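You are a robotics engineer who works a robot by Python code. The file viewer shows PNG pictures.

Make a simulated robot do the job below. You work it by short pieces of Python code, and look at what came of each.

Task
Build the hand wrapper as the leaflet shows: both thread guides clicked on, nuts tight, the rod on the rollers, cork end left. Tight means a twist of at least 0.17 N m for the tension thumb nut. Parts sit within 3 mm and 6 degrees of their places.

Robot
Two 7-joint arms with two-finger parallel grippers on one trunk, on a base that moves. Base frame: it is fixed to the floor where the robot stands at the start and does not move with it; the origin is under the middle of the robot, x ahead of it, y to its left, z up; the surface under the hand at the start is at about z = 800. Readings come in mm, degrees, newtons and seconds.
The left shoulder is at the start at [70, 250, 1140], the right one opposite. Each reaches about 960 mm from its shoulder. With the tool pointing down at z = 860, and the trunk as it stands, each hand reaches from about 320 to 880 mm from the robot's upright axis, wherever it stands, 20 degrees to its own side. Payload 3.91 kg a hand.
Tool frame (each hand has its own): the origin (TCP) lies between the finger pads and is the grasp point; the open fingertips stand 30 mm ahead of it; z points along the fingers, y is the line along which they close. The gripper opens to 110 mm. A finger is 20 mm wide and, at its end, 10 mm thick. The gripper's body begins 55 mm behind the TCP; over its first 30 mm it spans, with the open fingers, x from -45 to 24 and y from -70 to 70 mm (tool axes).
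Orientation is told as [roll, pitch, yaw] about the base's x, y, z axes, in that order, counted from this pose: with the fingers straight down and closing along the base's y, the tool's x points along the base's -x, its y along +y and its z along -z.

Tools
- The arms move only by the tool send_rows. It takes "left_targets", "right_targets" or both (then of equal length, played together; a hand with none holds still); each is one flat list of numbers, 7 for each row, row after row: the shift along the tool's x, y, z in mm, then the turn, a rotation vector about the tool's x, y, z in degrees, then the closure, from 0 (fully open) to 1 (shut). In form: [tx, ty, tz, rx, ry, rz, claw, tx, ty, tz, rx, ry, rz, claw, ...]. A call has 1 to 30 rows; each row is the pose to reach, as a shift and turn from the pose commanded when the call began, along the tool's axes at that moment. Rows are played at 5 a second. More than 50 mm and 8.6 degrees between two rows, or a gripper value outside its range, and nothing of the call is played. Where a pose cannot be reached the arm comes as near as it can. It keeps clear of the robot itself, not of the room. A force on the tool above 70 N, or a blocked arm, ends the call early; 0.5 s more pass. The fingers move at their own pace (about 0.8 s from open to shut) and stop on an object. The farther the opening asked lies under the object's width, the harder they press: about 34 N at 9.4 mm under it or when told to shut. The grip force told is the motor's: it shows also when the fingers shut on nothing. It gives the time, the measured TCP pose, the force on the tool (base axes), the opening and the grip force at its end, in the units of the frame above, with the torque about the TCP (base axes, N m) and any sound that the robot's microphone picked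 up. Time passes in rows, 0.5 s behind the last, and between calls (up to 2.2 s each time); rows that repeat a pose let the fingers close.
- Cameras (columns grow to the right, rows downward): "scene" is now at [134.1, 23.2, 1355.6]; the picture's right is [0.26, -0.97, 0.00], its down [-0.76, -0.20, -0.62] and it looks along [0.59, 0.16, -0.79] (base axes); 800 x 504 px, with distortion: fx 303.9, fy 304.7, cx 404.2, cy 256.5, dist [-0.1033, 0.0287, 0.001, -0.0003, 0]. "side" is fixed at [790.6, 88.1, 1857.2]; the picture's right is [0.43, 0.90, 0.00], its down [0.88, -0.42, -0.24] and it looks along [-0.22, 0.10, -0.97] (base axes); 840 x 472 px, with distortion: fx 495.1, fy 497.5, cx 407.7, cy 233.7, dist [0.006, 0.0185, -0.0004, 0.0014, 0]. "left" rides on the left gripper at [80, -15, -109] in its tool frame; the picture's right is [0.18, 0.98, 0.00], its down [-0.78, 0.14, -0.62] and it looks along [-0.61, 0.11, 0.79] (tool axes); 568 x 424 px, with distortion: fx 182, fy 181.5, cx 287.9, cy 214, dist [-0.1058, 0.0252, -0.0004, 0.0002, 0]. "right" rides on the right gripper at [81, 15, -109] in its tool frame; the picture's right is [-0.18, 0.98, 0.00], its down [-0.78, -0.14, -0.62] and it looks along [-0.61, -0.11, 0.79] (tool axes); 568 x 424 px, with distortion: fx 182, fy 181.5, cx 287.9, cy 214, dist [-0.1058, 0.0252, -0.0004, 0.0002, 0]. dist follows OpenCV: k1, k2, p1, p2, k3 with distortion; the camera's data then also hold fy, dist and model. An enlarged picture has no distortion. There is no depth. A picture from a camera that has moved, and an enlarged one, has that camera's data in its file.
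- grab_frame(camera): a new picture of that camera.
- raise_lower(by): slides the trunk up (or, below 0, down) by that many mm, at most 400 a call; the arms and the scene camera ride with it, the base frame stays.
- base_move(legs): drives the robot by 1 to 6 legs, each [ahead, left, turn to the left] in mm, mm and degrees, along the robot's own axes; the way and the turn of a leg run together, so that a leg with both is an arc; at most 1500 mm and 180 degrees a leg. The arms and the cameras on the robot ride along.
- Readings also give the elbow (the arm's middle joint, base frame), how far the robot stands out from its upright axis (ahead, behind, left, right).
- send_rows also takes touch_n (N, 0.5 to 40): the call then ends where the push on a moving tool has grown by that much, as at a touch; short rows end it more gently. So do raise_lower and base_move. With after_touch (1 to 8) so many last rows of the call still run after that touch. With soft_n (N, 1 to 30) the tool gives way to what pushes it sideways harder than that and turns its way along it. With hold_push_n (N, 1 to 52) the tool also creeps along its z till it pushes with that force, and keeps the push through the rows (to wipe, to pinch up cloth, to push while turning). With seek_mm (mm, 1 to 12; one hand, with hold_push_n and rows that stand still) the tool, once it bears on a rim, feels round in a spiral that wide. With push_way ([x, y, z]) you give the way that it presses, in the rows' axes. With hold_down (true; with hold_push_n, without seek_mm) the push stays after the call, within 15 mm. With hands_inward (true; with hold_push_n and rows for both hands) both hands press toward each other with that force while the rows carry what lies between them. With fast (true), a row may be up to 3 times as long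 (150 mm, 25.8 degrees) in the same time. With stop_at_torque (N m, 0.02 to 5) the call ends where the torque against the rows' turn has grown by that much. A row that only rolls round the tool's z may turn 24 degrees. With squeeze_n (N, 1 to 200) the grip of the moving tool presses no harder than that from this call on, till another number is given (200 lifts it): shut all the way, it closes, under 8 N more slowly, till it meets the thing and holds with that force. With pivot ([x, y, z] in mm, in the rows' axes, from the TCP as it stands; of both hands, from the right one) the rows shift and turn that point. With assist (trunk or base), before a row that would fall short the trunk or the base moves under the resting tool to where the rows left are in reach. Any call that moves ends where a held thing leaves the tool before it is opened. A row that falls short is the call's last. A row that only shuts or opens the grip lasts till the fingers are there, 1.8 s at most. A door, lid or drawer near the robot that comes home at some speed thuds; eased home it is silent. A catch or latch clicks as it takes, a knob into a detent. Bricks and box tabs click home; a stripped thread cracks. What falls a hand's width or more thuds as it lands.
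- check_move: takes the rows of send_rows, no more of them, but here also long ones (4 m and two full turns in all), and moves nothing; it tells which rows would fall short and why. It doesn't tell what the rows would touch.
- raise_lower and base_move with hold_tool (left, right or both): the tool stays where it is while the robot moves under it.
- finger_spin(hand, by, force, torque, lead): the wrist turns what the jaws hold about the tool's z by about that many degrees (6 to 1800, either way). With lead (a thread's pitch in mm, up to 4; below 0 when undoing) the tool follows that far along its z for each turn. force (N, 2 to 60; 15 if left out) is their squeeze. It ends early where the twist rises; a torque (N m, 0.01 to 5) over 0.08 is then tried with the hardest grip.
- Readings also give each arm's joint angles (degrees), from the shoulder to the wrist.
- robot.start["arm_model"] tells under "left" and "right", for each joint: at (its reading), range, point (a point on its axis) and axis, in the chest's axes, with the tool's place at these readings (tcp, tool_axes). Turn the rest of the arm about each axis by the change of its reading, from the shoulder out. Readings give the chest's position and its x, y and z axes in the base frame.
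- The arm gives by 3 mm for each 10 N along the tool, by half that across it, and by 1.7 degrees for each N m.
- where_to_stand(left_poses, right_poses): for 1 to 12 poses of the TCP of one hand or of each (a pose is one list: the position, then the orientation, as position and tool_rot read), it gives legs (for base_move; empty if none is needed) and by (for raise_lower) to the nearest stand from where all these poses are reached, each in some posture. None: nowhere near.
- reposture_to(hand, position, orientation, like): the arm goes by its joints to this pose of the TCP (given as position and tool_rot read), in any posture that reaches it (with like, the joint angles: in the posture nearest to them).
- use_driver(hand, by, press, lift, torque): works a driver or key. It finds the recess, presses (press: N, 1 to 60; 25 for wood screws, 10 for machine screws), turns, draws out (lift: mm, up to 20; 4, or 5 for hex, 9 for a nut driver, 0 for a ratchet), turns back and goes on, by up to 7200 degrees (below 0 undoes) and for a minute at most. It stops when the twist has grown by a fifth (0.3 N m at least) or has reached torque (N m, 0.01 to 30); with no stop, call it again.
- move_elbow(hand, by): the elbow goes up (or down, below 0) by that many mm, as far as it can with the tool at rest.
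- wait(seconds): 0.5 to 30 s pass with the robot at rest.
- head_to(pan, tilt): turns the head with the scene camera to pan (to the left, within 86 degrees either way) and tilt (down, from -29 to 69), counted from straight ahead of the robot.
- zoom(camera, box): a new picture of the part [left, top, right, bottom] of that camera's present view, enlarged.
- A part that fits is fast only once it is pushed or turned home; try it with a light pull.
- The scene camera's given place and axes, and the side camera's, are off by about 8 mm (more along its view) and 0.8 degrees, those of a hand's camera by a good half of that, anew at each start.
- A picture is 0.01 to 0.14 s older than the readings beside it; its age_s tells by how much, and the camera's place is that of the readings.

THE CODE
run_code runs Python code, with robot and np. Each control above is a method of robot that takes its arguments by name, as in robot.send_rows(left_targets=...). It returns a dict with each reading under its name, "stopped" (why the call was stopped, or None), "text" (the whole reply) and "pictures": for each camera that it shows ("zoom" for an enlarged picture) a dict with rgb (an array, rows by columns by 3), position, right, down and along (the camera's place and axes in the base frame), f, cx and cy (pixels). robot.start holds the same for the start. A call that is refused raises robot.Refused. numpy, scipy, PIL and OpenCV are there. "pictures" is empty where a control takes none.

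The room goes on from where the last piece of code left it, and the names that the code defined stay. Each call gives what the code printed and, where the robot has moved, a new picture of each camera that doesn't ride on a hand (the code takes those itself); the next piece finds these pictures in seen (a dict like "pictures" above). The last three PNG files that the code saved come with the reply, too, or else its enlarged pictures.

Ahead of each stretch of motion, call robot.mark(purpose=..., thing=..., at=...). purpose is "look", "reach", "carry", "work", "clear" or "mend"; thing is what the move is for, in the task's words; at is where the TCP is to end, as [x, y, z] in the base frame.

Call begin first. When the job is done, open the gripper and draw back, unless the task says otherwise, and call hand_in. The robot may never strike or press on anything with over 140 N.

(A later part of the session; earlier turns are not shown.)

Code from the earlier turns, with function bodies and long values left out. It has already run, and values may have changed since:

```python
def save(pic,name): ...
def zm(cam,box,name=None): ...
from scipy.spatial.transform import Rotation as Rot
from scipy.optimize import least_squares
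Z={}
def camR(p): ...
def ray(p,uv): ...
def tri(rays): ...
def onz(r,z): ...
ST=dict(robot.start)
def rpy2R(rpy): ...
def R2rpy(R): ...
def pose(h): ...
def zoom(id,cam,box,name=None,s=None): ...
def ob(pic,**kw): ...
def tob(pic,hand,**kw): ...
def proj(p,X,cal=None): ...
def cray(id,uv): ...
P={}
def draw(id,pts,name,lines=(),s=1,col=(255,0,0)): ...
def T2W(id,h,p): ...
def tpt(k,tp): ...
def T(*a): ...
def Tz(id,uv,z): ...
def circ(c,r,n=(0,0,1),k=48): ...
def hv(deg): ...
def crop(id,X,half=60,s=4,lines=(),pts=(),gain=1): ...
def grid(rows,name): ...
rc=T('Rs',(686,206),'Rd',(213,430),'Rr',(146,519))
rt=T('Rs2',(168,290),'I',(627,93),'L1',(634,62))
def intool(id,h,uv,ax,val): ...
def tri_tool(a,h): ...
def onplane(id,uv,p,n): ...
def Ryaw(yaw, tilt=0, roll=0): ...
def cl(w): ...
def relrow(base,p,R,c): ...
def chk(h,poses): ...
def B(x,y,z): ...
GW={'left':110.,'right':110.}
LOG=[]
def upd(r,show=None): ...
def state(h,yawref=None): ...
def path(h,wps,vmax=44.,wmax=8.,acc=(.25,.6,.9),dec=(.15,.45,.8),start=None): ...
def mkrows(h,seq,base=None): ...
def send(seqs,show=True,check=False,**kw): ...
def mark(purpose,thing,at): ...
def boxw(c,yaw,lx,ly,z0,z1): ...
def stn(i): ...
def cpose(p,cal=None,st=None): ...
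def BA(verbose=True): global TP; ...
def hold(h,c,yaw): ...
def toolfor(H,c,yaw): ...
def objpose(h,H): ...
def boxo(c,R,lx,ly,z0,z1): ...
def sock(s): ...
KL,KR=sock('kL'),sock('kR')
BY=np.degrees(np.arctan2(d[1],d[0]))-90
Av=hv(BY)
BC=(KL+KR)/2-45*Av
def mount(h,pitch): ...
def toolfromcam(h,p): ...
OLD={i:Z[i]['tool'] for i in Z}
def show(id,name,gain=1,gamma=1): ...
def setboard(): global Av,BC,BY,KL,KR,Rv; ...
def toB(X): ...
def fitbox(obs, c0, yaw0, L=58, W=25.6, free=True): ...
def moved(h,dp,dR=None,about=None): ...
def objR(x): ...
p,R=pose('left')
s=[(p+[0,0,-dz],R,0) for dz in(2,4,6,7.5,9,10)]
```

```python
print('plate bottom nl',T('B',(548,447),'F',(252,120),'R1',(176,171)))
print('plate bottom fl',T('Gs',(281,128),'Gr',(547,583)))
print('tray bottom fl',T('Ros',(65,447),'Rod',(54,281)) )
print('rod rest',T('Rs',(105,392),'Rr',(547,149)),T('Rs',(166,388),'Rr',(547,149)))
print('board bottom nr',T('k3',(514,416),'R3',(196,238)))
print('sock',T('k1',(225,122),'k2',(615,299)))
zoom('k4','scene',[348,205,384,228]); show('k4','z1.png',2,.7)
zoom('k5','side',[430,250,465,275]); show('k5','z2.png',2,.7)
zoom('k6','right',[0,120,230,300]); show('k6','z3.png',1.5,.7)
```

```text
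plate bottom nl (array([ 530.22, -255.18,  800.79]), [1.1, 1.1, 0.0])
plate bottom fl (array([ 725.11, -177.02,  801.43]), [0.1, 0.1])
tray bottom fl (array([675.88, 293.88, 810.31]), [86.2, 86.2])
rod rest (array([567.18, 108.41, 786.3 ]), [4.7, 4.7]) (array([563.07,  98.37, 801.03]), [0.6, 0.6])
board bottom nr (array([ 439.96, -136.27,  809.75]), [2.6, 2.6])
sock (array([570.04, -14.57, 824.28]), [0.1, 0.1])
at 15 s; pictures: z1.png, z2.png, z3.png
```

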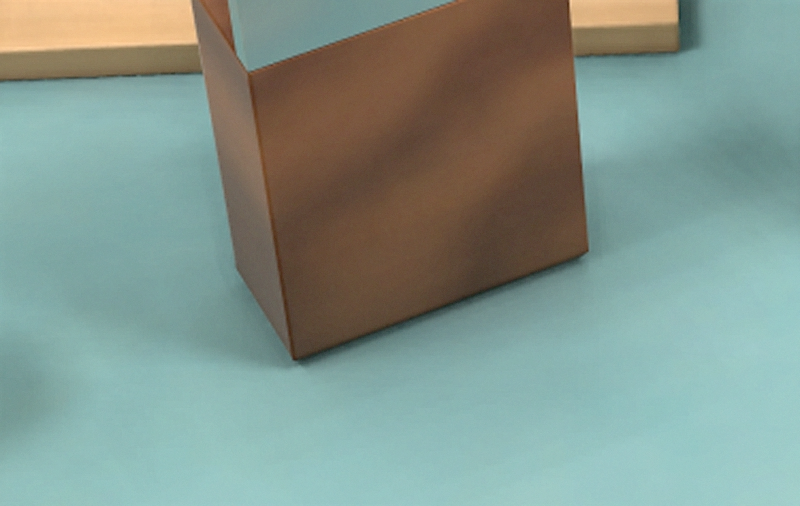

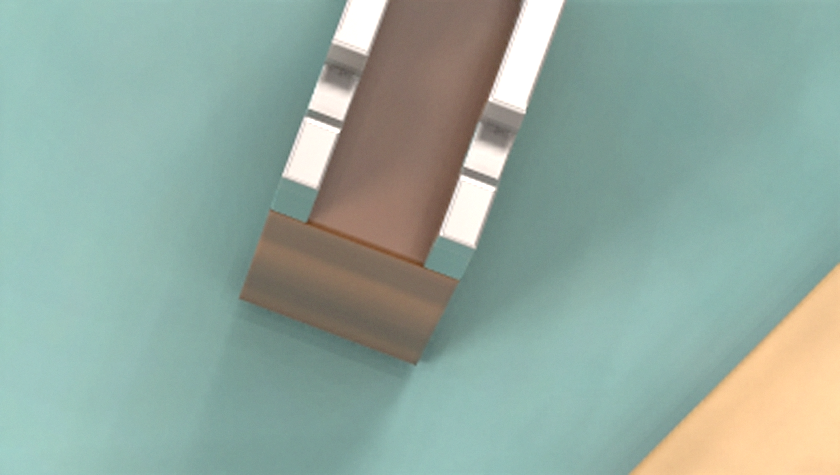

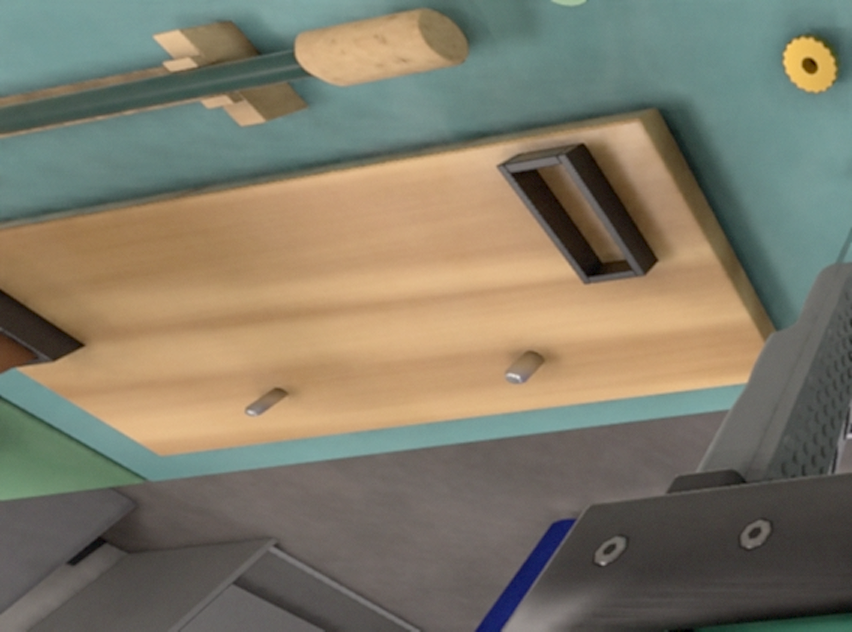

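```python
_mount=mount
def mount(h,pitch):
    p,Rm=_mount(h,pitch); return p,Rot.from_euler('z',0.3 if h=='left' else -0.3,degrees=True).as_matrix()@Rm
for i,h in(('Lg','left'),('h3','left'),('Rg','right')): print(R2rpy(OLD[i][h][1])-R2rpy(toolfromcam(h,Z[i])[1]))
t0={'left':toolfromcam('left',Z['Lg']),'right':toolfromcam('right',Z['Rg'])}
for i in('Lg','Rg','Sg','Sgl','Dgl','Sf','Lf','Rf'): Z[i]['tool']=t0
def rpose(h): return np.array(ST[h+'_position'],float),rpy2R(ST[h+'_tool_rot'])
CP={};DIFF=[]
def refresh(hs=('left','right')):
    for h in hs:
        CP[h]=toolfromcam(h,robot.grab_frame(camera=h)['pictures'][h]); t,R=rpose(h)
        DIFF.append((h,t-CP[h][0],(t-CP[h][0])@R,R2rpy(R)-R2rpy(CP[h][1])))
def pose(h): return CP[h]
def upd(r,show=None):
    for k,v in r.items():
        if k not in('pictures','text'): ST[k]=v
    LOG.append(r['text']); refresh()
    for h in(show or []):
        print(h,'cam-p',CP[h][0],R2rpy(CP[h][1]),'read',ST[h+'_position'],ST[h+'_tool_rot'],'F',ST[h+'_ft_force'],'T',ST[h+'_wrist_torque'],'w',ST[h+'_grip_width'],'gf',ST[h+'_grip_force'],'j',ST[h+'_joint angles'])
    ex={k:v for k,v in r.items() if k not in robot.start and k!='pictures' and not k.startswith('stopped') and 'allow a turn' not in k}
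    print('  t',ST['clock'],'stopped',r.get('stopped'),ex)
    return r
refresh()
ob('k1',kR_fl=(238,68),kR_fr=(440,53),kR_nl=(330,389),kR_nr=(546,371))
ob('k2',kR_nl=(377,63),kR_nr=(250,185),kR_fl=(605,289),kR_fr=(478,413))
ob('k6',pinL=(252,411),pinR=(516,378),nut2=(809,65),kR_fl=(497,165),kR_nl=(582,282))
BA(['pinL','pinR']); setboard()
x2=fitbox([('U2s',(-1,-1,91),(276,192)),('U2s',(1,-1,91),(499,115)),('U2s',(-1,1,91),(233,126)),('U2s',(1,1,91),(455,55)),('U2s',(-1,-1,67.5),(289,264)),('U2s',(1,-1,67.5),(504,191)),('U2s',(-1,-1,0),(319,462)),('U2s',(1,-1,0),(520,388)),
('U2d',(-1,-1,91),(408,58)),('U2d',(1,-1,91),(311,309)),('U2d',(-1,1,91),(522,98)),('U2d',(1,1,91),(429,352)),('U2d',(1,-1,0),(287,383)),('U2d',(1,1,0),(395,423))],[645,247,802],-46.5,free=False)
print(x2)
```

```text
[-0.11  0.01  0.  ]
[-0.07 -0.12 -0.08]
[-0.06  0.12  0.05]
rms 0.6240798299878473
  big ('s_mid', 'h1r2', array([1. , 2.6]), np.float64(2.5026001750238587))
  big ('kR_nl', 'k6', array([2.1, 1.6]), np.float64(2.513304920448664))
scene [ 8.92  3.33 -4.48 -0.07  0.25 -0.35] [0.65 0.64 0.38 0.07 0.07 0.05]
side [-2.19  5.98  1.68 -0.28  0.03 -0.04] [1.42 1.29 0.55 0.07 0.08 0.03]
left [-0.06 -0.59  3.32  0.23 -0.4   0.05] [0.2  0.29 0.3  0.11 0.08 0.06]
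right [ 4.62 -3.59  0.18  0.06  0.1   0.26] [0.18 0.27 0.29 0.08 0.06 0.06]
TP [ 23.11  25.08  45.72 -64.28  24.61   6.65 -88.21]
last stations [('left', array([-0.27, -0.1 , -0.34,  0.09, -0.16, -0.02])), ('right', array([ 0.52, -0.09,  0.1 ,  0.01,  0.12,  0.08]))]
pinR [428.79  17.45 843.22] [0.34 0.33 0.74]
pinL [364.13 189.71 842.88] [0.46 0.44 0.77]
board [435.83 118.79   0.  ] 20.70522732392942 379.83679958304043
  fit [-45.42 242.01 802.7 ] yaw-BY -67.0 tilt [-0.  0.] res [-2. -1. -0. -0. -1.  1. -2. -1. -3.  2.  0. -1. -2. -0. -0. -1. -2. -2.  0.  1. -1.  0. -1.  2. -0.  2. -2.  2. -0.  0.]
[646.15 246.83 802.7  -46.29  -0.     0.  ]
at 15 s; pictures: none, as the robot has not moved
```

```python
def boxpts(x0,x1,y0,y1,z0,z1,d=5):
    g=[np.linspace(a,b,max(2,int(abs(b-a)/d)+1)) for a,b in((x0,x1),(y0,y1),(z0,z1))]
    X=np.stack(np.meshgrid(*g,indexing='ij'),-1).reshape(-1,3)
    m=np.zeros(len(X),bool)
    for k in range(3): m|=(X[:,k]==g[k][0])|(X[:,k]==g[k][-1])
    return X[m]
def handpts(h,w):
    a=w/2; yc=-15 if h=='left' else 15
    F=[boxpts(-10,10,s*a,s*(a+10),2,30,2.5) for s in(1,-1)]+[boxpts(-10,10,s*a,s*(a+14.5),-42,2,2.5) for s in(1,-1)]+[boxpts(-11,11,s*a,s*(a+16.5),-55,-42,2.5) for s in(1,-1)]
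    Bd=[boxpts(-24,24,-56,56,-76,-55,4),boxpts(-28,28,-60,60,-105,-76,6),boxpts(-45,-24,-15,15,-100,-61,4),boxpts(60,105,yc-22,yc+22,-135,-95,6),boxpts(-48,48,-48,48,-150,-105,10),boxpts(-60,60,-60,60,-250,-150,12)]
    return np.vstack(F),np.vstack(Bd)
OBJ={}
def cyl(n,c,r,z0,z1): OBJ[n]=('c',np.array(c[:2],float),r,z0,z1)
def bx(n,c,yaw,L,W,z0,z1): OBJ[n]=('b',np.array(c[:2],float),yaw,L,W,z0,z1)
def sdf(o,X):
    if o[0]=='c': q=np.c_[np.linalg.norm(X[:,:2]-o[1],axis=1)-o[2],np.maximum(o[3]-X[:,2],X[:,2]-o[4])]
    elif o[0]=='b':
        D=X[:,:2]-o[1]; q=np.c_[np.abs(D@hv(o[2])[:2])-o[3]/2,np.abs(D@hv(o[2]+90)[:2])-o[4]/2,np.maximum(o[5]-X[:,2],X[:,2]-o[6])]
    else:
        D=X-o[1]; q=np.c_[np.abs(D@o[2][0])-o[3][0],np.abs(D@o[2][1])-o[3][1],np.abs(D@o[2][2])-o[3][2]]
    return np.linalg.norm(np.maximum(q,0),axis=1)+np.minimum(q.max(1),0)
bl,tl,br=[T(*a)[0] for a in(('Lf0',(124,477),'Lf1',(518,31)),('Lf0',(114,67),'Lf1',(669,131)),('Lf0',(614,450),'Lf1',(174,376)))]
e1=br-bl;e2=tl-bl;n=np.cross(e1,e2);n/=np.linalg.norm(n); n*=np.sign(n@Av)
OBJ['leaflet']=('o',bl+e1/2+e2/2+n*20,[e1/np.linalg.norm(e1),e2/np.linalg.norm(e2),n],[np.linalg.norm(e1)/2,np.linalg.norm(e2)/2,22]); print(toB(bl),toB(tl),toB(br))
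TZ=800.6;BZ=824.2
bx('table',BC,BY,2000,2000,700,TZ); bx('board',BC,BY,170,480,TZ,BZ)
for k in('red','blue','yellow','green'): cyl(k,P[k],15,TZ,842.6)
for k in('nut1','nut2','nut3'): cyl(k,P[k],12.5,TZ,813.7)
for k in('w1','w2','w3'): cyl(k,P[k],12,TZ,821.7)
cyl('gb',P['gb'],8,TZ,917);cyl('gw',P['gw'],8,TZ,859)
bx('U1',KL,BY,58,26,BZ,917.7); bx('U2',x2,x2[3],58,26,TZ,893.7)
bx('rod',(rc[0]+rt[0])/2,BY+90,540,22,TZ,838)
def clear(h,seq,skip=(),extra=None,lim=12):
    best={}; p0,R0_=pose(h); prev=(p0,R0_,GW[h])
    for j,(p,R,w) in enumerate(seq):
        for f in(.5,1):
            pp=prev[0]+(p-prev[0])*f; RR=R if f==1 else (Rot.from_matrix([prev[1],R]).mean().as_matrix())
            F,Bd=handpts(h,max(w,0)); X=np.vstack([F,Bd]+([extra] if extra is not None else []))@RR.T+pp
            for n,o in OBJ.items():
                if n in skip: continue
                d=sdf(o,X).min()
                if d<best.get(n,(1e9,))[0]: best[n]=(round(float(d),1),j)
        prev=(p,R,w)
    print(len(seq),'rows; near:',{k:v for k,v in best.items() if v[0]<lim}); return min(v[0] for v in best.values())
p0,R=pose('left'); g=np.array([x2[0],x2[1],887.]); Rg=Ryaw(x2[3])
GW['left']=42
s=[(p0,R,42)]+path('left',[dict(p=p0+[0,0,35],R=R,v=25),dict(p=p0+[0,0,70],r=30),dict(p=g+[0,0,75],R=Rg,w=46,r=40),dict(p=g,v=25)])+[(g,Rg,0)]
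d=clear('left',s[:-1],lim=40)
if d>5:
    mark('clear','first upright',s[0][0]); 
    mark('reach','second upright',g); send({'left':s})
    zoom('h6','left',[208,130,368,250]); draw('h6',[],'z1.png',boxw(x2,x2[3],58,25.6,x2[2],x2[2]+91))
```

```text
[ 62.16 200.31 806.42] [  64.72  352.43 1065.14] [483.07 195.37 805.6 ]
17 rows; near: {'U1': (7.7, 0), 'U2': (10.0, 16)}
left cam-p [648.29 246.23 885.39] [ -0.16   0.19 -45.93] read [645.4, 246.2, 885.1] [-0.1, 0.3, -46.0] F [0.2, 0.6, -0.1] T [-0.04, 0.03, 0.01] w 25.9 gf 34.0 j [76.7, 41.8, -79.0, 89.7, 80.0, -92.0, 0.7]
  t 19.1 stopped None {}
at 19 s; pictures: scene, side, z1.png
```

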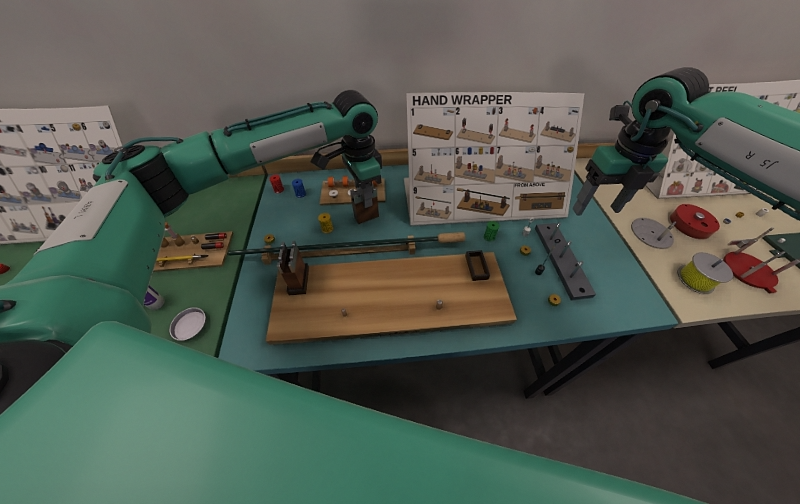

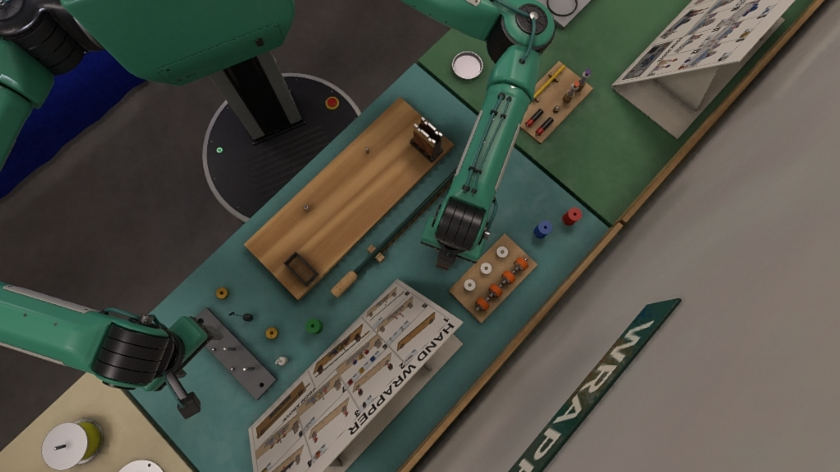

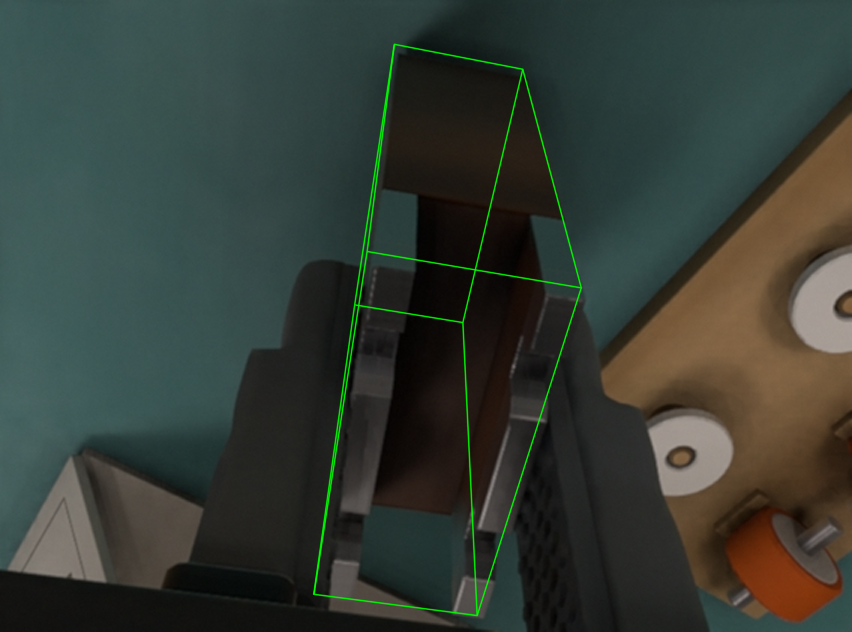

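```python
del OBJ['U2']
p0,R0n=pose('left'); HU=(np.array([0.6,-0.15,82.]),R0n.T@Rot.from_euler('z',x2[3],degrees=True).as_matrix())
HU=(HU[0],Ryaw(0).T)
p,R=toolfor(HU,[KR[0],KR[1],847],BY)
s=path('left',[dict(p=p0+[0,0,20],R=R0n),dict(p=p0+[-15,0,85],r=60),dict(p=B(70,70,975),r=80),dict(p=p+[0,0,45],R=R,r=40),dict(p=p)],vmax=40)
d=clear('left',s,extra=boxpts(-29,29,-13,13,-9,84),skip=['table'],lim=40)
r=send({'left':s},check=True)
if d>3 and 'every row' in r['text']:
    mark('carry','second upright',p); send({'left':s})
    zoom('h7','left',[228,110,348,200]); show('h7','z1.png',1.6,.7)
    zoom('h7s','scene',[445,228,525,288]); show('h7s','z2.png',1.6,.7)
    zoom('h7d','side',[260,238,340,298]); show('h7d','z3.png',1.6,.7)
```

```text
14 rows; near: {'board': (20.8, 13)}
14 rows: every row is in reach
left cam-p [542.24 -42.82 927.79] [ 0.02 -0.28 20.36] read [541.9, -42.3, 927.8] [0.0, -0.2, 20.4] F [0.0, -0.1, -1.1] T [-0.01, 0.0, 0.01] w 25.9 gf 33.6 j [79.6, 12.6, -80.5, 95.1, 79.9, -98.0, 101.4]
  t 22.9 stopped None {}
at 23 s; pictures: scene, side, z1.png, z2.png, z3.png
```

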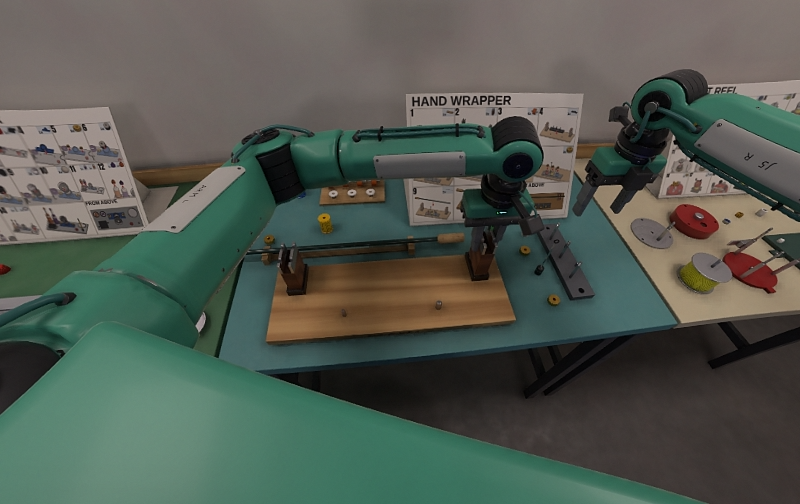

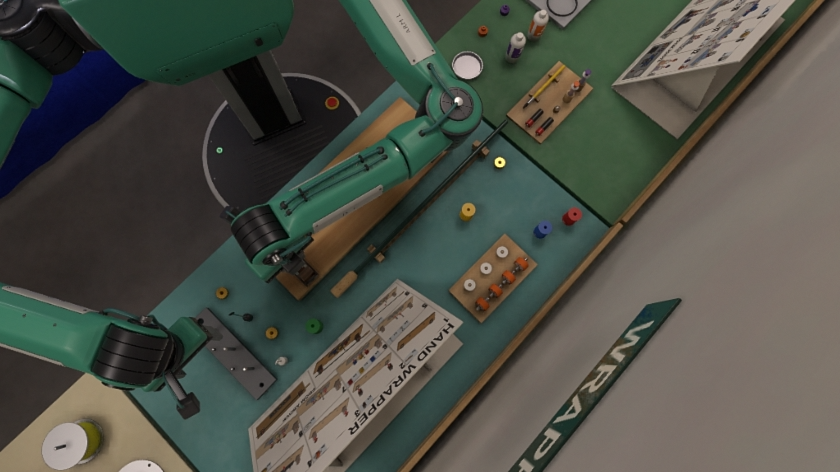

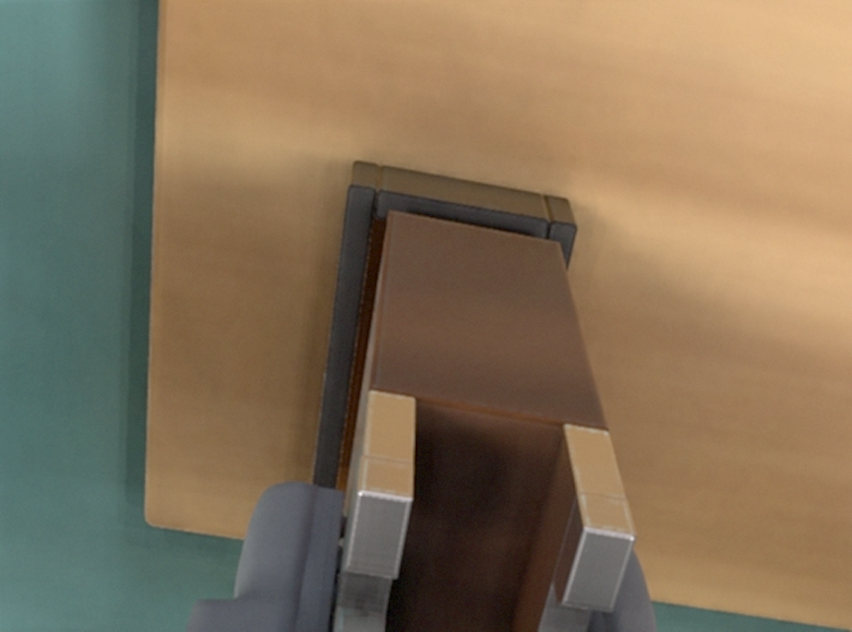

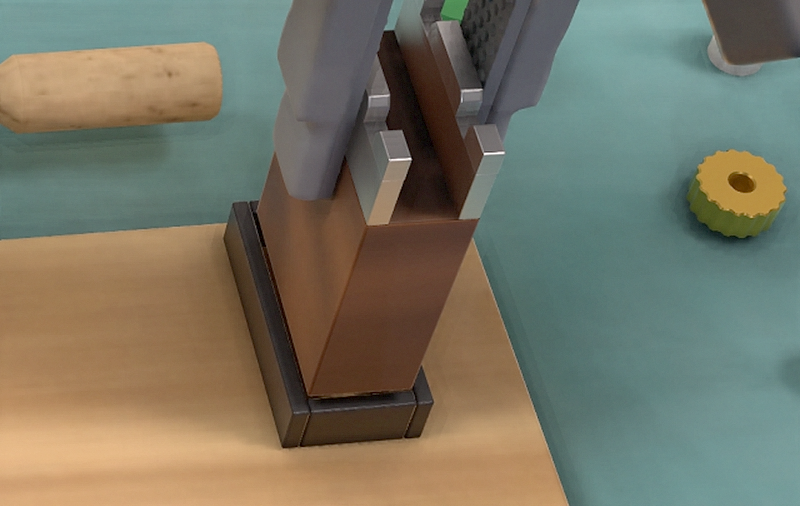

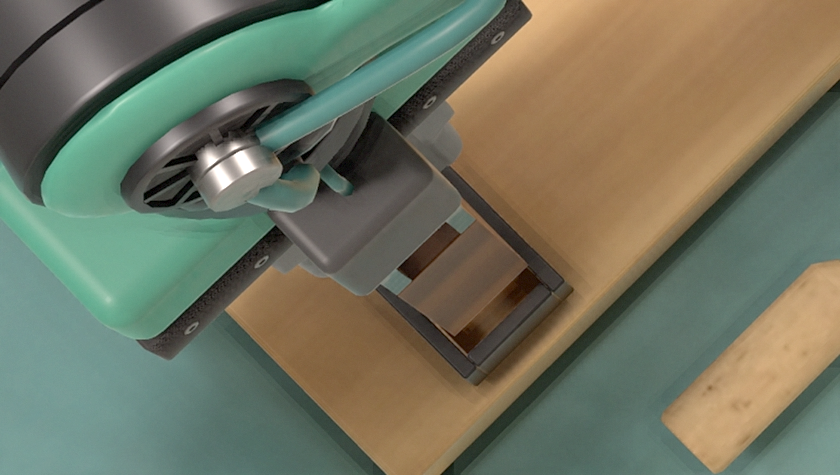

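```python
def relfit(oobs,wobs,x0,sig_tilt=1.,verbose=True):
    """oobs: (pic, local point, uv) on the held thing; wobs: (pic, world point, uv) fixed things. Each picture's camera may shift a little."""
    pics=sorted({o[0] for o in oobs}|{o[0] for o in wobs}); keys=sorted({stn(i) for i in pics})
    sg={k:(1.2 if k[0] in('left','right') else .5) for k in keys}
    def res(x):
        R=objR(x); o=[]
        sh={k:x[6+3*j:9+3*j] for j,k in enumerate(keys)}
        for i,q,uv in oobs: o+=list(proj(Z[i],x[:3]+R@np.array(q,float)-sh[stn(i)])-uv)
        for i,q,uv in wobs: o+=list(proj(Z[i],np.array(q,float)-sh[stn(i)])-uv)
        o=[v/1.2 for v in o]
        for k in keys: o+=list(sh[k]/sg[k])
        return np.r_[o,(x[4:6]-x0[4:6])/sig_tilt,(x[3]-x0[3])/3,(x[:3]-x0[:3])/4]
    x0=np.array(x0,float); s=least_squares(res,np.r_[x0,np.zeros(3*len(keys))]); sd=np.sqrt(np.diag(np.linalg.pinv(s.jac.T@s.jac)))
    if verbose: print('obj',toB(s.x[:3]),'yaw-BY',round(s.x[3]-BY,2),'tilt',s.x[4:6],'sd',sd[:6],'\n shifts',{k[0]:s.x[6+3*j:9+3*j] for j,k in enumerate(keys)},'\n res',s.fun[:2*(len(oobs)+len(wobs))].round(0))
    return s.x[:6]
def U(sx,sy,z): return (29*sx,12.8*sy,z)
xu=relfit([('h7s',U(-1,1,0),(308,397)),('h7s',U(-1,-1,0),(412,389)),('h7s',U(-1,1,67.5),(367,225)),('h7s',U(-1,-1,67.5),(479,218)),('h7s',U(-1,1,91),(388,162)),('h7s',U(-1,-1,91),(504,152)),
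 ('h7d',U(1,-1,0),(453,336)),('h7d',U(1,1,0),(528,265)),('h7d',U(1,-1,67.5),(397,296)),('h7d',U(1,1,67.5),(475,219)),
 ('h7',U(-1,-1,0),(388,210)),('h7',U(-1,1,0),(560,242)),('h7',U(-1,-1,67.5),(370,390)),('h7',U(-1,1,67.5),(609,430)),('h7',U(-1,-1,91),(359,491)),('h7',U(-1,1,91),(635,535))],
 [('h7s',P['kR_nl'],(293,413)),('h7s',P['kR_nr'],(434,403)),('h7s',P['kR_fl'],(233,203)),('h7d',P['kR_fl'],(566,281)),('h7d',P['kR_fr'],(468,379)),('h7',P['kR_nr'],(349,184)),('h7',P['kR_nl'],(578,226))],[*KR[:2],846,BY,0,0])
print(toB(KR))
```

```text
obj [188.54  41.34 845.65] yaw-BY -0.48 tilt [ 0.11 -0.22] sd [0.15 0.14 0.3  0.17 0.08 0.09] 
 shifts {'left': array([-1.06, -0.5 ,  0.72]), 'scene': array([ 0.08, -0.24,  0.17]), 'side': array([-0.14, -0.33, -0.02])} 
 res [ 1. -1. -1. -0. -0.  1. -0.  1.  1. -2.  1.  0.  2. -0. -0.  0.  1. -1.  0.  1.  1. -0. -2. -0.  0. -2. -1. -1. -0.  0.  2.  2. -1.  1. -1.  0.  0. -0. -2.
  0. -2. -1. -0.  1. -0.  1.]
[189.92  45.   839.49]
at 23 s; pictures: none, as the robot has not moved
```

```python
dR=Rot.from_euler('z',BY,degrees=True).as_matrix()@objR(xu).T
dxy=KR-xu[:3]; dxy[2]=0
p,R=moved('left',dxy,dR,xu[:3]); z0=pose('left')[0][2]
s=[(p+[0,0,-dz],R,0) for dz in(.5,2,5,9,13,16,18,20,21.5,23,24)]
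mark('carry','second upright',p-[0,0,19])
send({'left':s},touch_n=8); print(z0-pose('left')[0][2])
zoom('h8s','scene',[445,228,525,288]); show('h8s','z1.png',1.6,.7)
```

```text
left cam-p [547.74 -42.35 909.12] [-0.46  0.4  20.91] read [546.3, -41.2, 909.1] [-0.5, 0.6, 20.9] F [0.1, -2.6, -0.1] T [-0.16, 0.05, 0.0] w 25.9 gf 33.9 j [77.9, 12.9, -80.9, 94.1, 78.7, -96.2, 100.5]
  t 25.8 stopped stopped in row 11 (left hand): the force on the tool changed by as much as was asked; the commanded pose now lies on the row's line, as far along as the tool got {}
18.67455541108552
at 26 s; pictures: scene, side, z1.png
```

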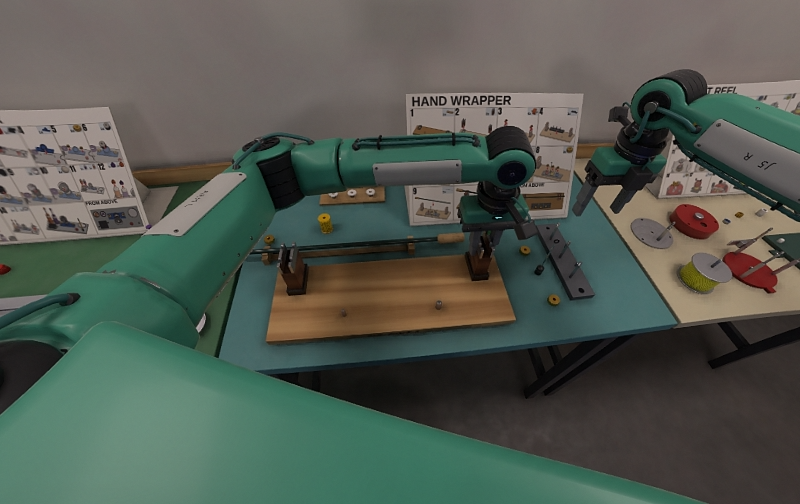

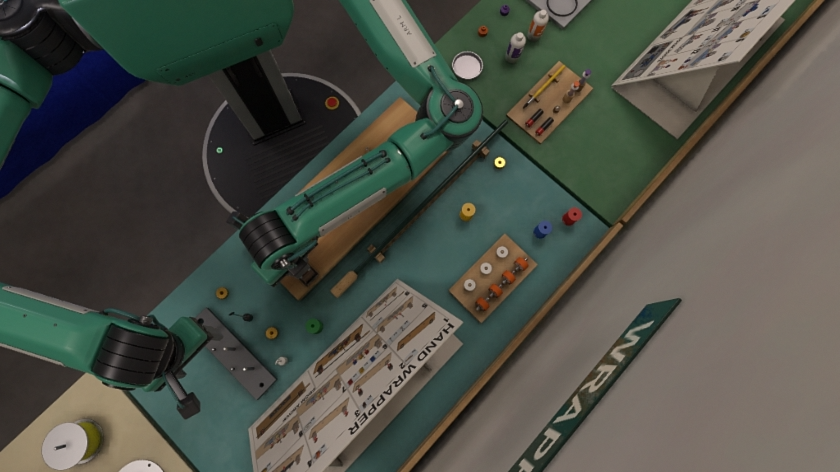

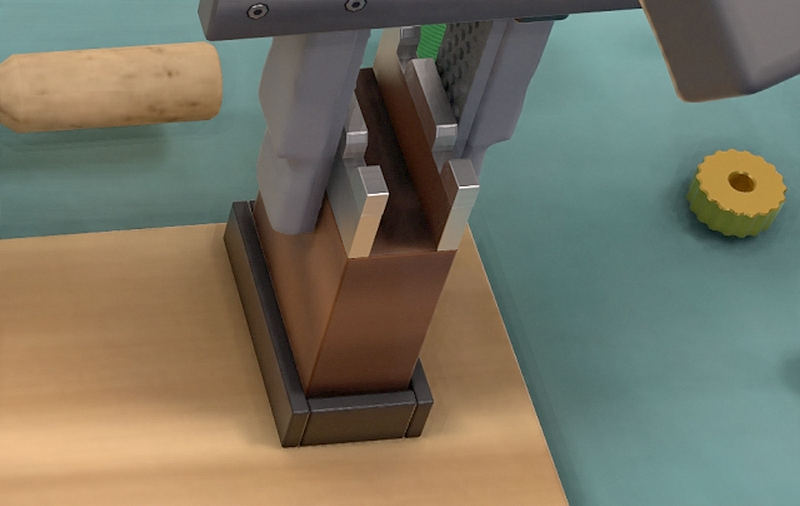

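```python
bx('U2',KR,BY,58,26,BZ,917.7)
def skew(v): return np.array([[0,-v[2],v[1]],[v[2],0,-v[0]],[-v[1],v[0],0.]])
KF={}
def meas(h):
    (a,Ra),(b,Rb)=CP[h],rpose(h); p=(a+b)/2; R=Rot.from_matrix([Ra,Rb]).mean().as_matrix()
    F=np.array(ST[h+'_ft_force']); Tq=np.array(ST[h+'_wrist_torque']); zt=R[:,2]
    return p-(.15*F+.15*(F@zt)*zt), Rot.from_rotvec(-np.radians(1.7*Tq)).as_matrix()@R
def kf_init(h): p,R=meas(h); KF[h]=[p,R,np.diag([1.2**2]*3+[np.radians(.3)**2]*3)]
def kf_step(h,t=None,Rr=None,Q=None):
    p,R,C=KF[h]
    if t is not None:
        d=R@t; p=p+d; R=R@Rr; A=np.eye(6); A[:3,3:]=-skew(d); C=A@C@A.T
    C=C+np.diag([.1**2]*3+[np.radians(.015)**2]*3)+(Q if Q is not None else 0)
    m,Rm=meas(h); y=np.r_[m-p,Rot.from_matrix(Rm@R.T).as_rotvec()]
    N=np.diag([1.0**2]*3+[np.radians(.25)**2]*3); K=C@np.linalg.inv(C+N); x=K@y
    KF[h]=[p+x[:3],Rot.from_rotvec(x[3:]).as_matrix()@R,(np.eye(6)-K)@C]
    print('  kf',h,'innov',y[:3],np.degrees(y[3:]),'cmd',KF[h][0],R2rpy(KF[h][1]))
def cmd(h): return KF[h][0].copy(),KF[h][1].copy()
for h in('left','right'): kf_init(h)
def send(seqs,check=False,rel=False,**kw):
    n=max(len(s) for s in seqs.values()); a={}
    for h,s in seqs.items():
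        s=list(s)+[s[-1]]*(n-len(s)); a[h+'_targets']=mkrows(h,s,pose(h) if rel else cmd(h))
    if check:
        r=robot.check_move(**a); print(n,'rows:',r['text']); return r
    r=robot.send_rows(**a,**kw); upd(r,list(seqs))
    import re
    for h,s in seqs.items():
        rows=np.array(a[h+'_targets']).reshape(-1,7); k=len(rows)-1; Q=None
        if r.get('stopped'):
            m=re.search(r'row (\d+)',r['stopped']); k=int(m.group(1))-1 if m else k
        if r.get('stopped') or 'hold_push_n' in kw or 'soft_n' in kw:
            d=rows[k,:3]-(rows[k-1,:3] if k>0 else 0); d=KF[h][1]@(d/np.linalg.norm(d) if np.linalg.norm(d)>.01 else np.array([0,0,1.]))
            Q=np.zeros((6,6)); Q[:3,:3]=100*np.outer(d,d)+(4 if('seek_mm' in kw or 'soft_n' in kw) else .04)*np.eye(3)
            if np.linalg.norm(rows[k,3:6]-(rows[k-1,3:6] if k>0 else 0))>.3: Q[5,5]=np.radians(20)**2
            if kw.get('after_touch'): k=len(rows)-1
        GW[h]=s[min(k,len(s)-1)][2]
        kf_step(h,rows[k,:3],Rot.from_rotvec(np.radians(rows[k,3:6])).as_matrix(),Q)
    return r
_path=path
def path(h,wps,**kw):
    kw.setdefault('start',cmd(h)); return _path(h,wps,**kw)
RL=[]
for a,b,c,d in [((116,204),(247,198),(586,55),(514,132)),((270,197),(400,191),(499,144),(425,221)),((422,191),(552,185),(411,235),(337,313)),((575,186),(704,180),(322,329),(246,406))]:
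    p,e=T('Ros',a,'Rod',c);q,f=T('Ros',b,'Rod',d); RL.append((p+q)/2); print((p+q)/2,toB((p+q)/2),np.degrees(np.arctan2(*(p-q)[1::-1]))-90)
def roller(c,yaw,r=12.5,w=6.5):
    n=hv(yaw+90); return [circ(c+s*w*n,r,n) for s in(1,-1)]+[circ(c+s*17*n,2.5,n) for s in(1,-1)]
RY=19.5
grid([[crop(i,RL[k],80,3,roller(RL[k],RY),gain=1.6) for i in('Ros','Rod')] for k in(1,3)],'z1.png')
```

```text
[731.52 380.37 822.74] [-140.14  369.08  822.74] 20.331776229034617
[744.44 342.39 823.35] [-100.05  367.73  823.35] 19.569572401937094
[757.8  304.82 823.19] [-60.19 366.95 823.19] 19.8973186949913
[771.26 266.96 822.71] [-20.01 366.16 822.71] 18.764403558858504
at 26 s; pictures: z1.png
```

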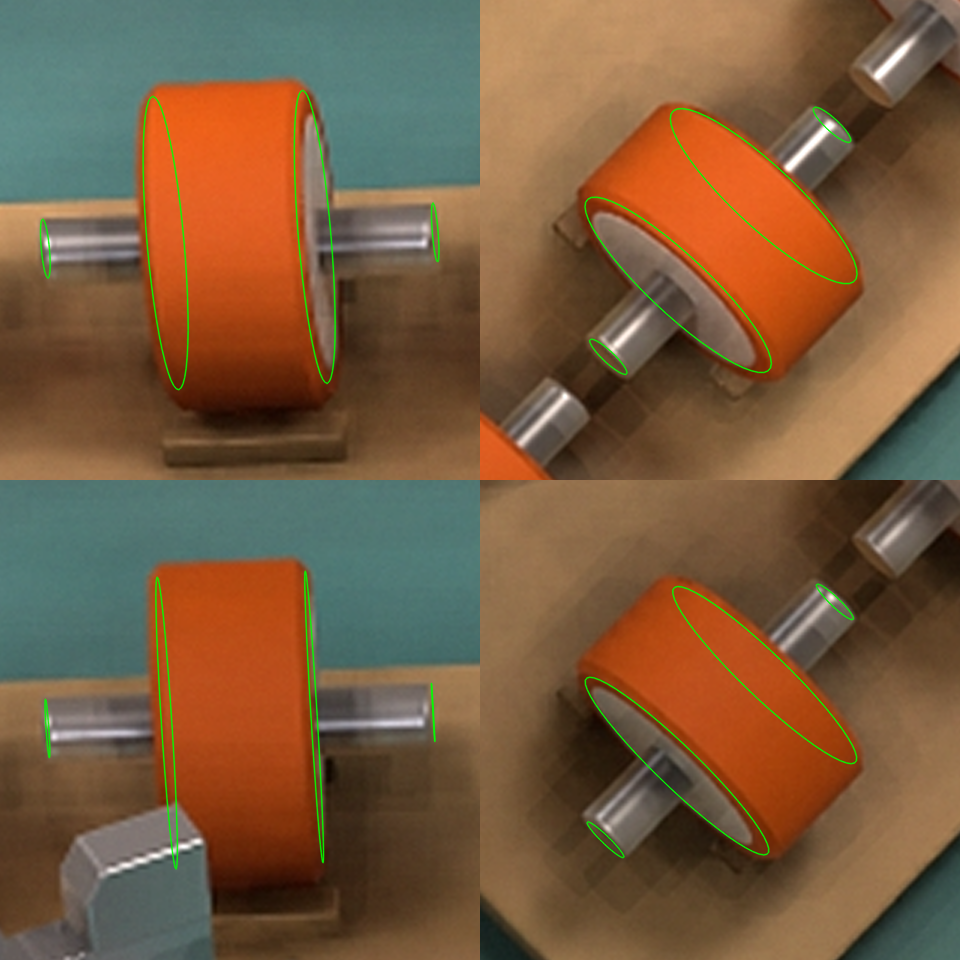

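```python
for k in range(4): RL[k][2]=823; bx('r%d'%k,RL[k],RY,28,14,TZ,837)
bx('tray',(RL[1]+RL[2])/2-22*Av,RY,85,166,TZ,809)
p0,R=cmd('left'); g=RL[3]+[0,0,34.5]; Rg=Ryaw(RY); GW['left']=42
s=[(p0,R,42)]+path('left',[dict(p=p0+[0,0,35],R=R,v=25),dict(p=p0+[0,0,75],r=35),dict(p=B(-30,170,975),R=Rg,w=28,r=100),dict(p=g+[0,0,85],r=60),dict(p=g+[0,0,20],v=30)])
d=clear('left',s,lim=40); r=send({'left':s},check=True)
if d>5 and 'every row' in r['text']:
    mark('reach','first roller',s[-1][0]); send({'left':s})
    zoom('h9','left',[228,150,348,240]); draw('h9',[P['w3'],P['w2']],'z1.png',roller(RL[3],RY,14,7)+roller(RL[2],RY,14,7))
```

```text
18 rows; near: {'leaflet': (24.5, 17), 'w3': (35.4, 17), 'U2': (6.1, 3), 'r2': (14.0, 17), 'r3': (12.6, 17), 'tray': (38.5, 17)}
18 rows: every row is in reach
left cam-p [772.4  267.94 877.4 ] [ 0.07 -0.27 19.53] read [771.0, 268.4, 876.8] [0.1, -0.2, 19.4] F [-0.5, 0.1, 1.1] T [0.0, 0.04, -0.02] w 28.6 gf 0.0 j [79.9, 28.0, -80.4, 56.0, 79.6, -88.7, 46.9]
  t 30.7 stopped None {}
  kf left innov [ 0.51  1.2  -0.73] [ 0.16 -0.26 -0.  ] cmd [771.54 267.7  877.24] [-0.02 -0.09 19.52]
at 31 s; pictures: scene, side, z1.png
```

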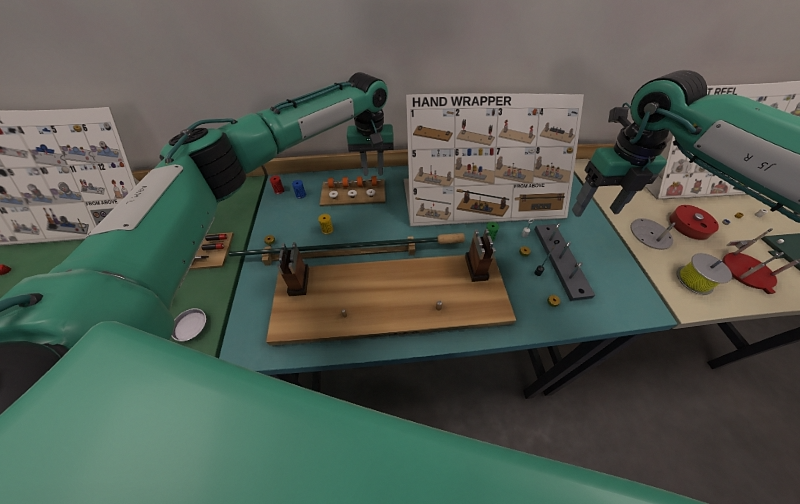

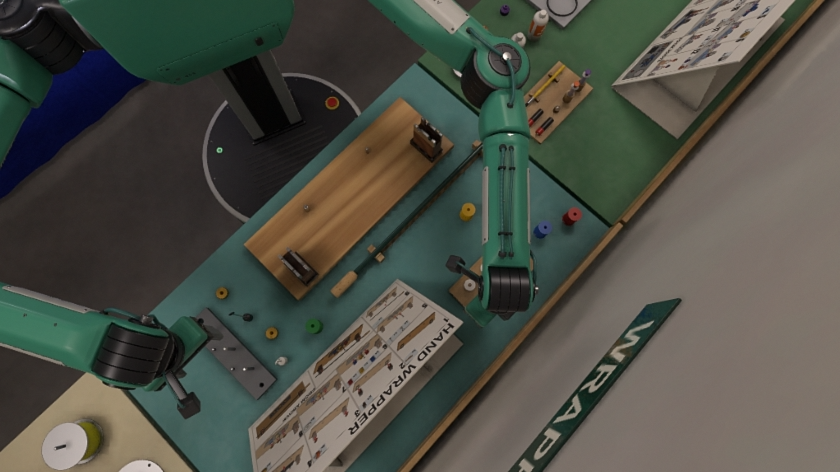

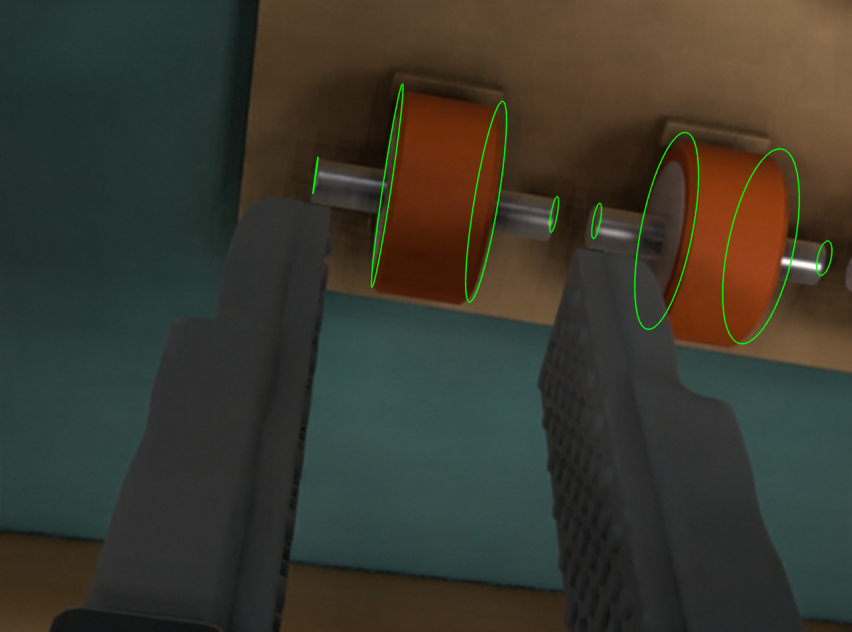

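```python
g=RL[3]+[0,0,34.5]+.6*Av
s=path('left',[dict(p=g,R=Rg,w=24)],vmax=14)+[(g,Rg,0)]
mark('reach','first roller',g); send({'left':s})
zoom('h10','left',[238,160,328,228]); draw('h10',[],'z1.png',roller(RL[3],RY,14,7)+roller(RL[2],RY,14,7))
zoom('h10s','scene',[340,155,400,195]); draw('h10s',[],'z2.png',roller(RL[3],RY,14,7))
zoom('UR','side',[275,243,325,290]); show('UR','z3.png',1.4,.8)
```

```text
left cam-p [771.9  266.83 858.31] [ 0.13  0.02 19.59] read [770.7, 268.2, 858.5] [0.3, -0.1, 19.5] F [-0.5, 0.4, -0.5] T [0.01, 0.01, -0.02] w 12.9 gf 34.0 j [78.4, 27.4, -80.4, 54.8, 79.0, -87.4, 46.4]
  t 32.3 stopped None {}
  kf left innov [-0.45  0.28  1.05] [0.2  0.02 0.08] cmd [771.61 267.34 858.  ] [ 0.08 -0.02 19.53]
at 32 s; pictures: scene, side, z1.png, z2.png, z3.png
```

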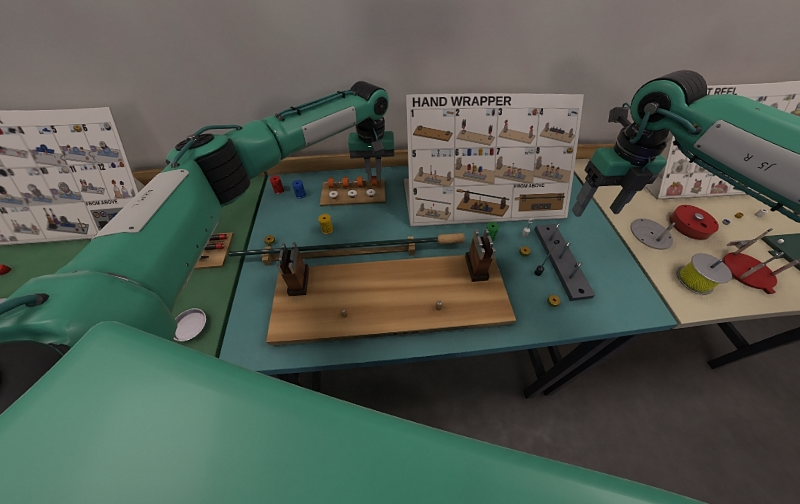

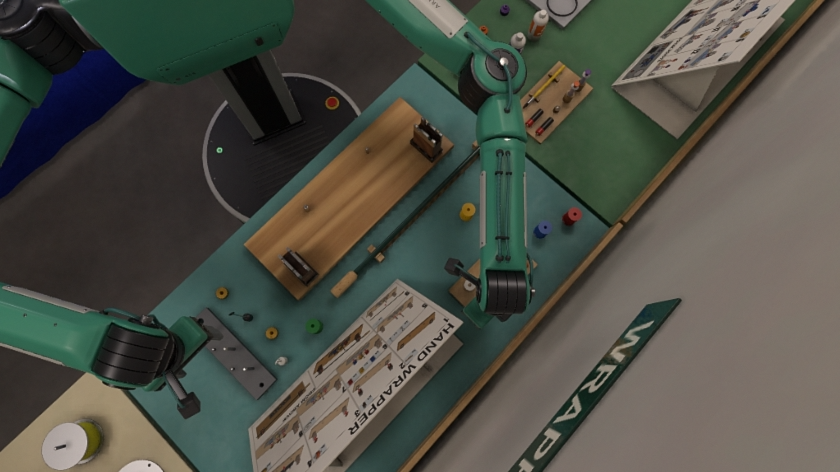

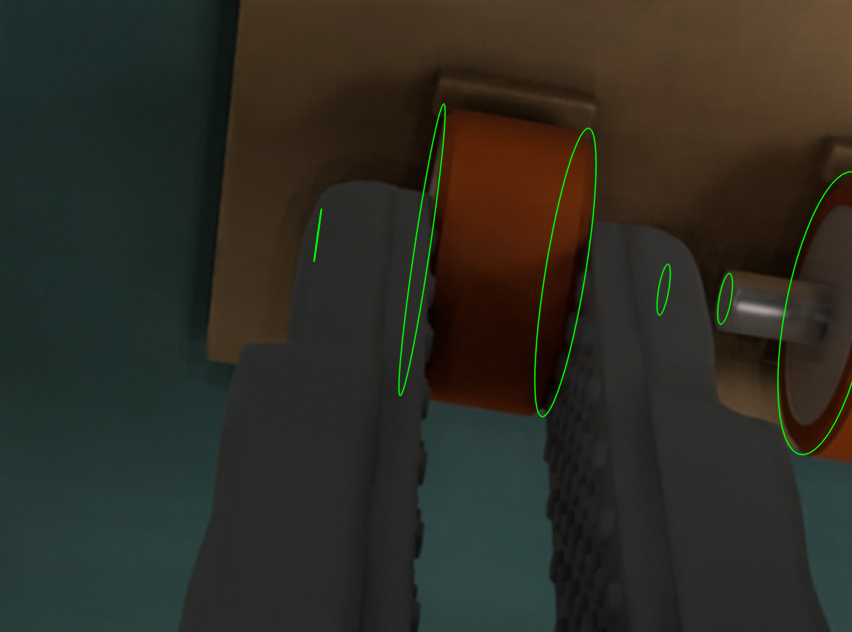

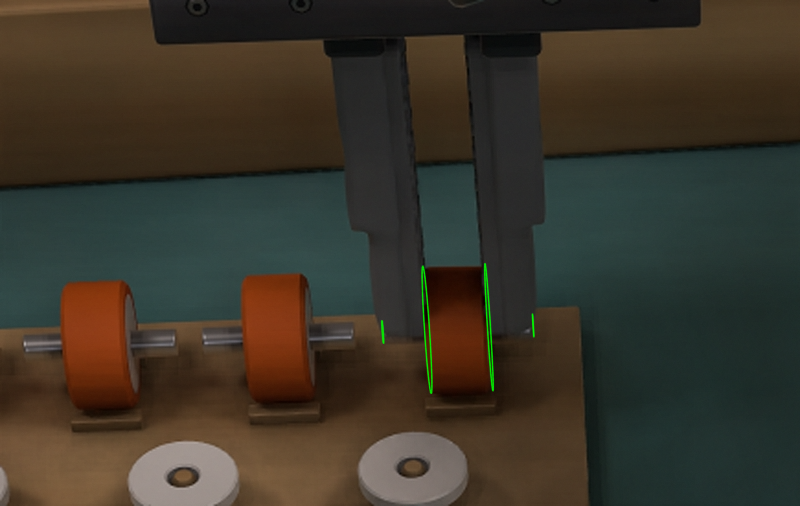

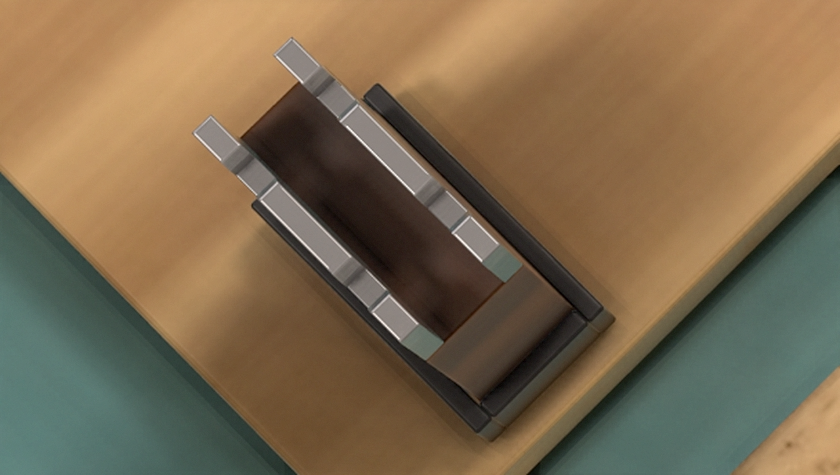

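```python
zoom('URs','scene',[455,238,510,275]); show('URs','z1.png',1.4,.8)
zoom('ULs','scene',[262,238,317,275]); show('ULs','z2.png',1.4,.8)
zoom('UL','side',[400,112,450,159]); show('UL','z3.png',1.2,.9)
```

```text
at 32 s; pictures: z1.png, z2.png, z3.png
```

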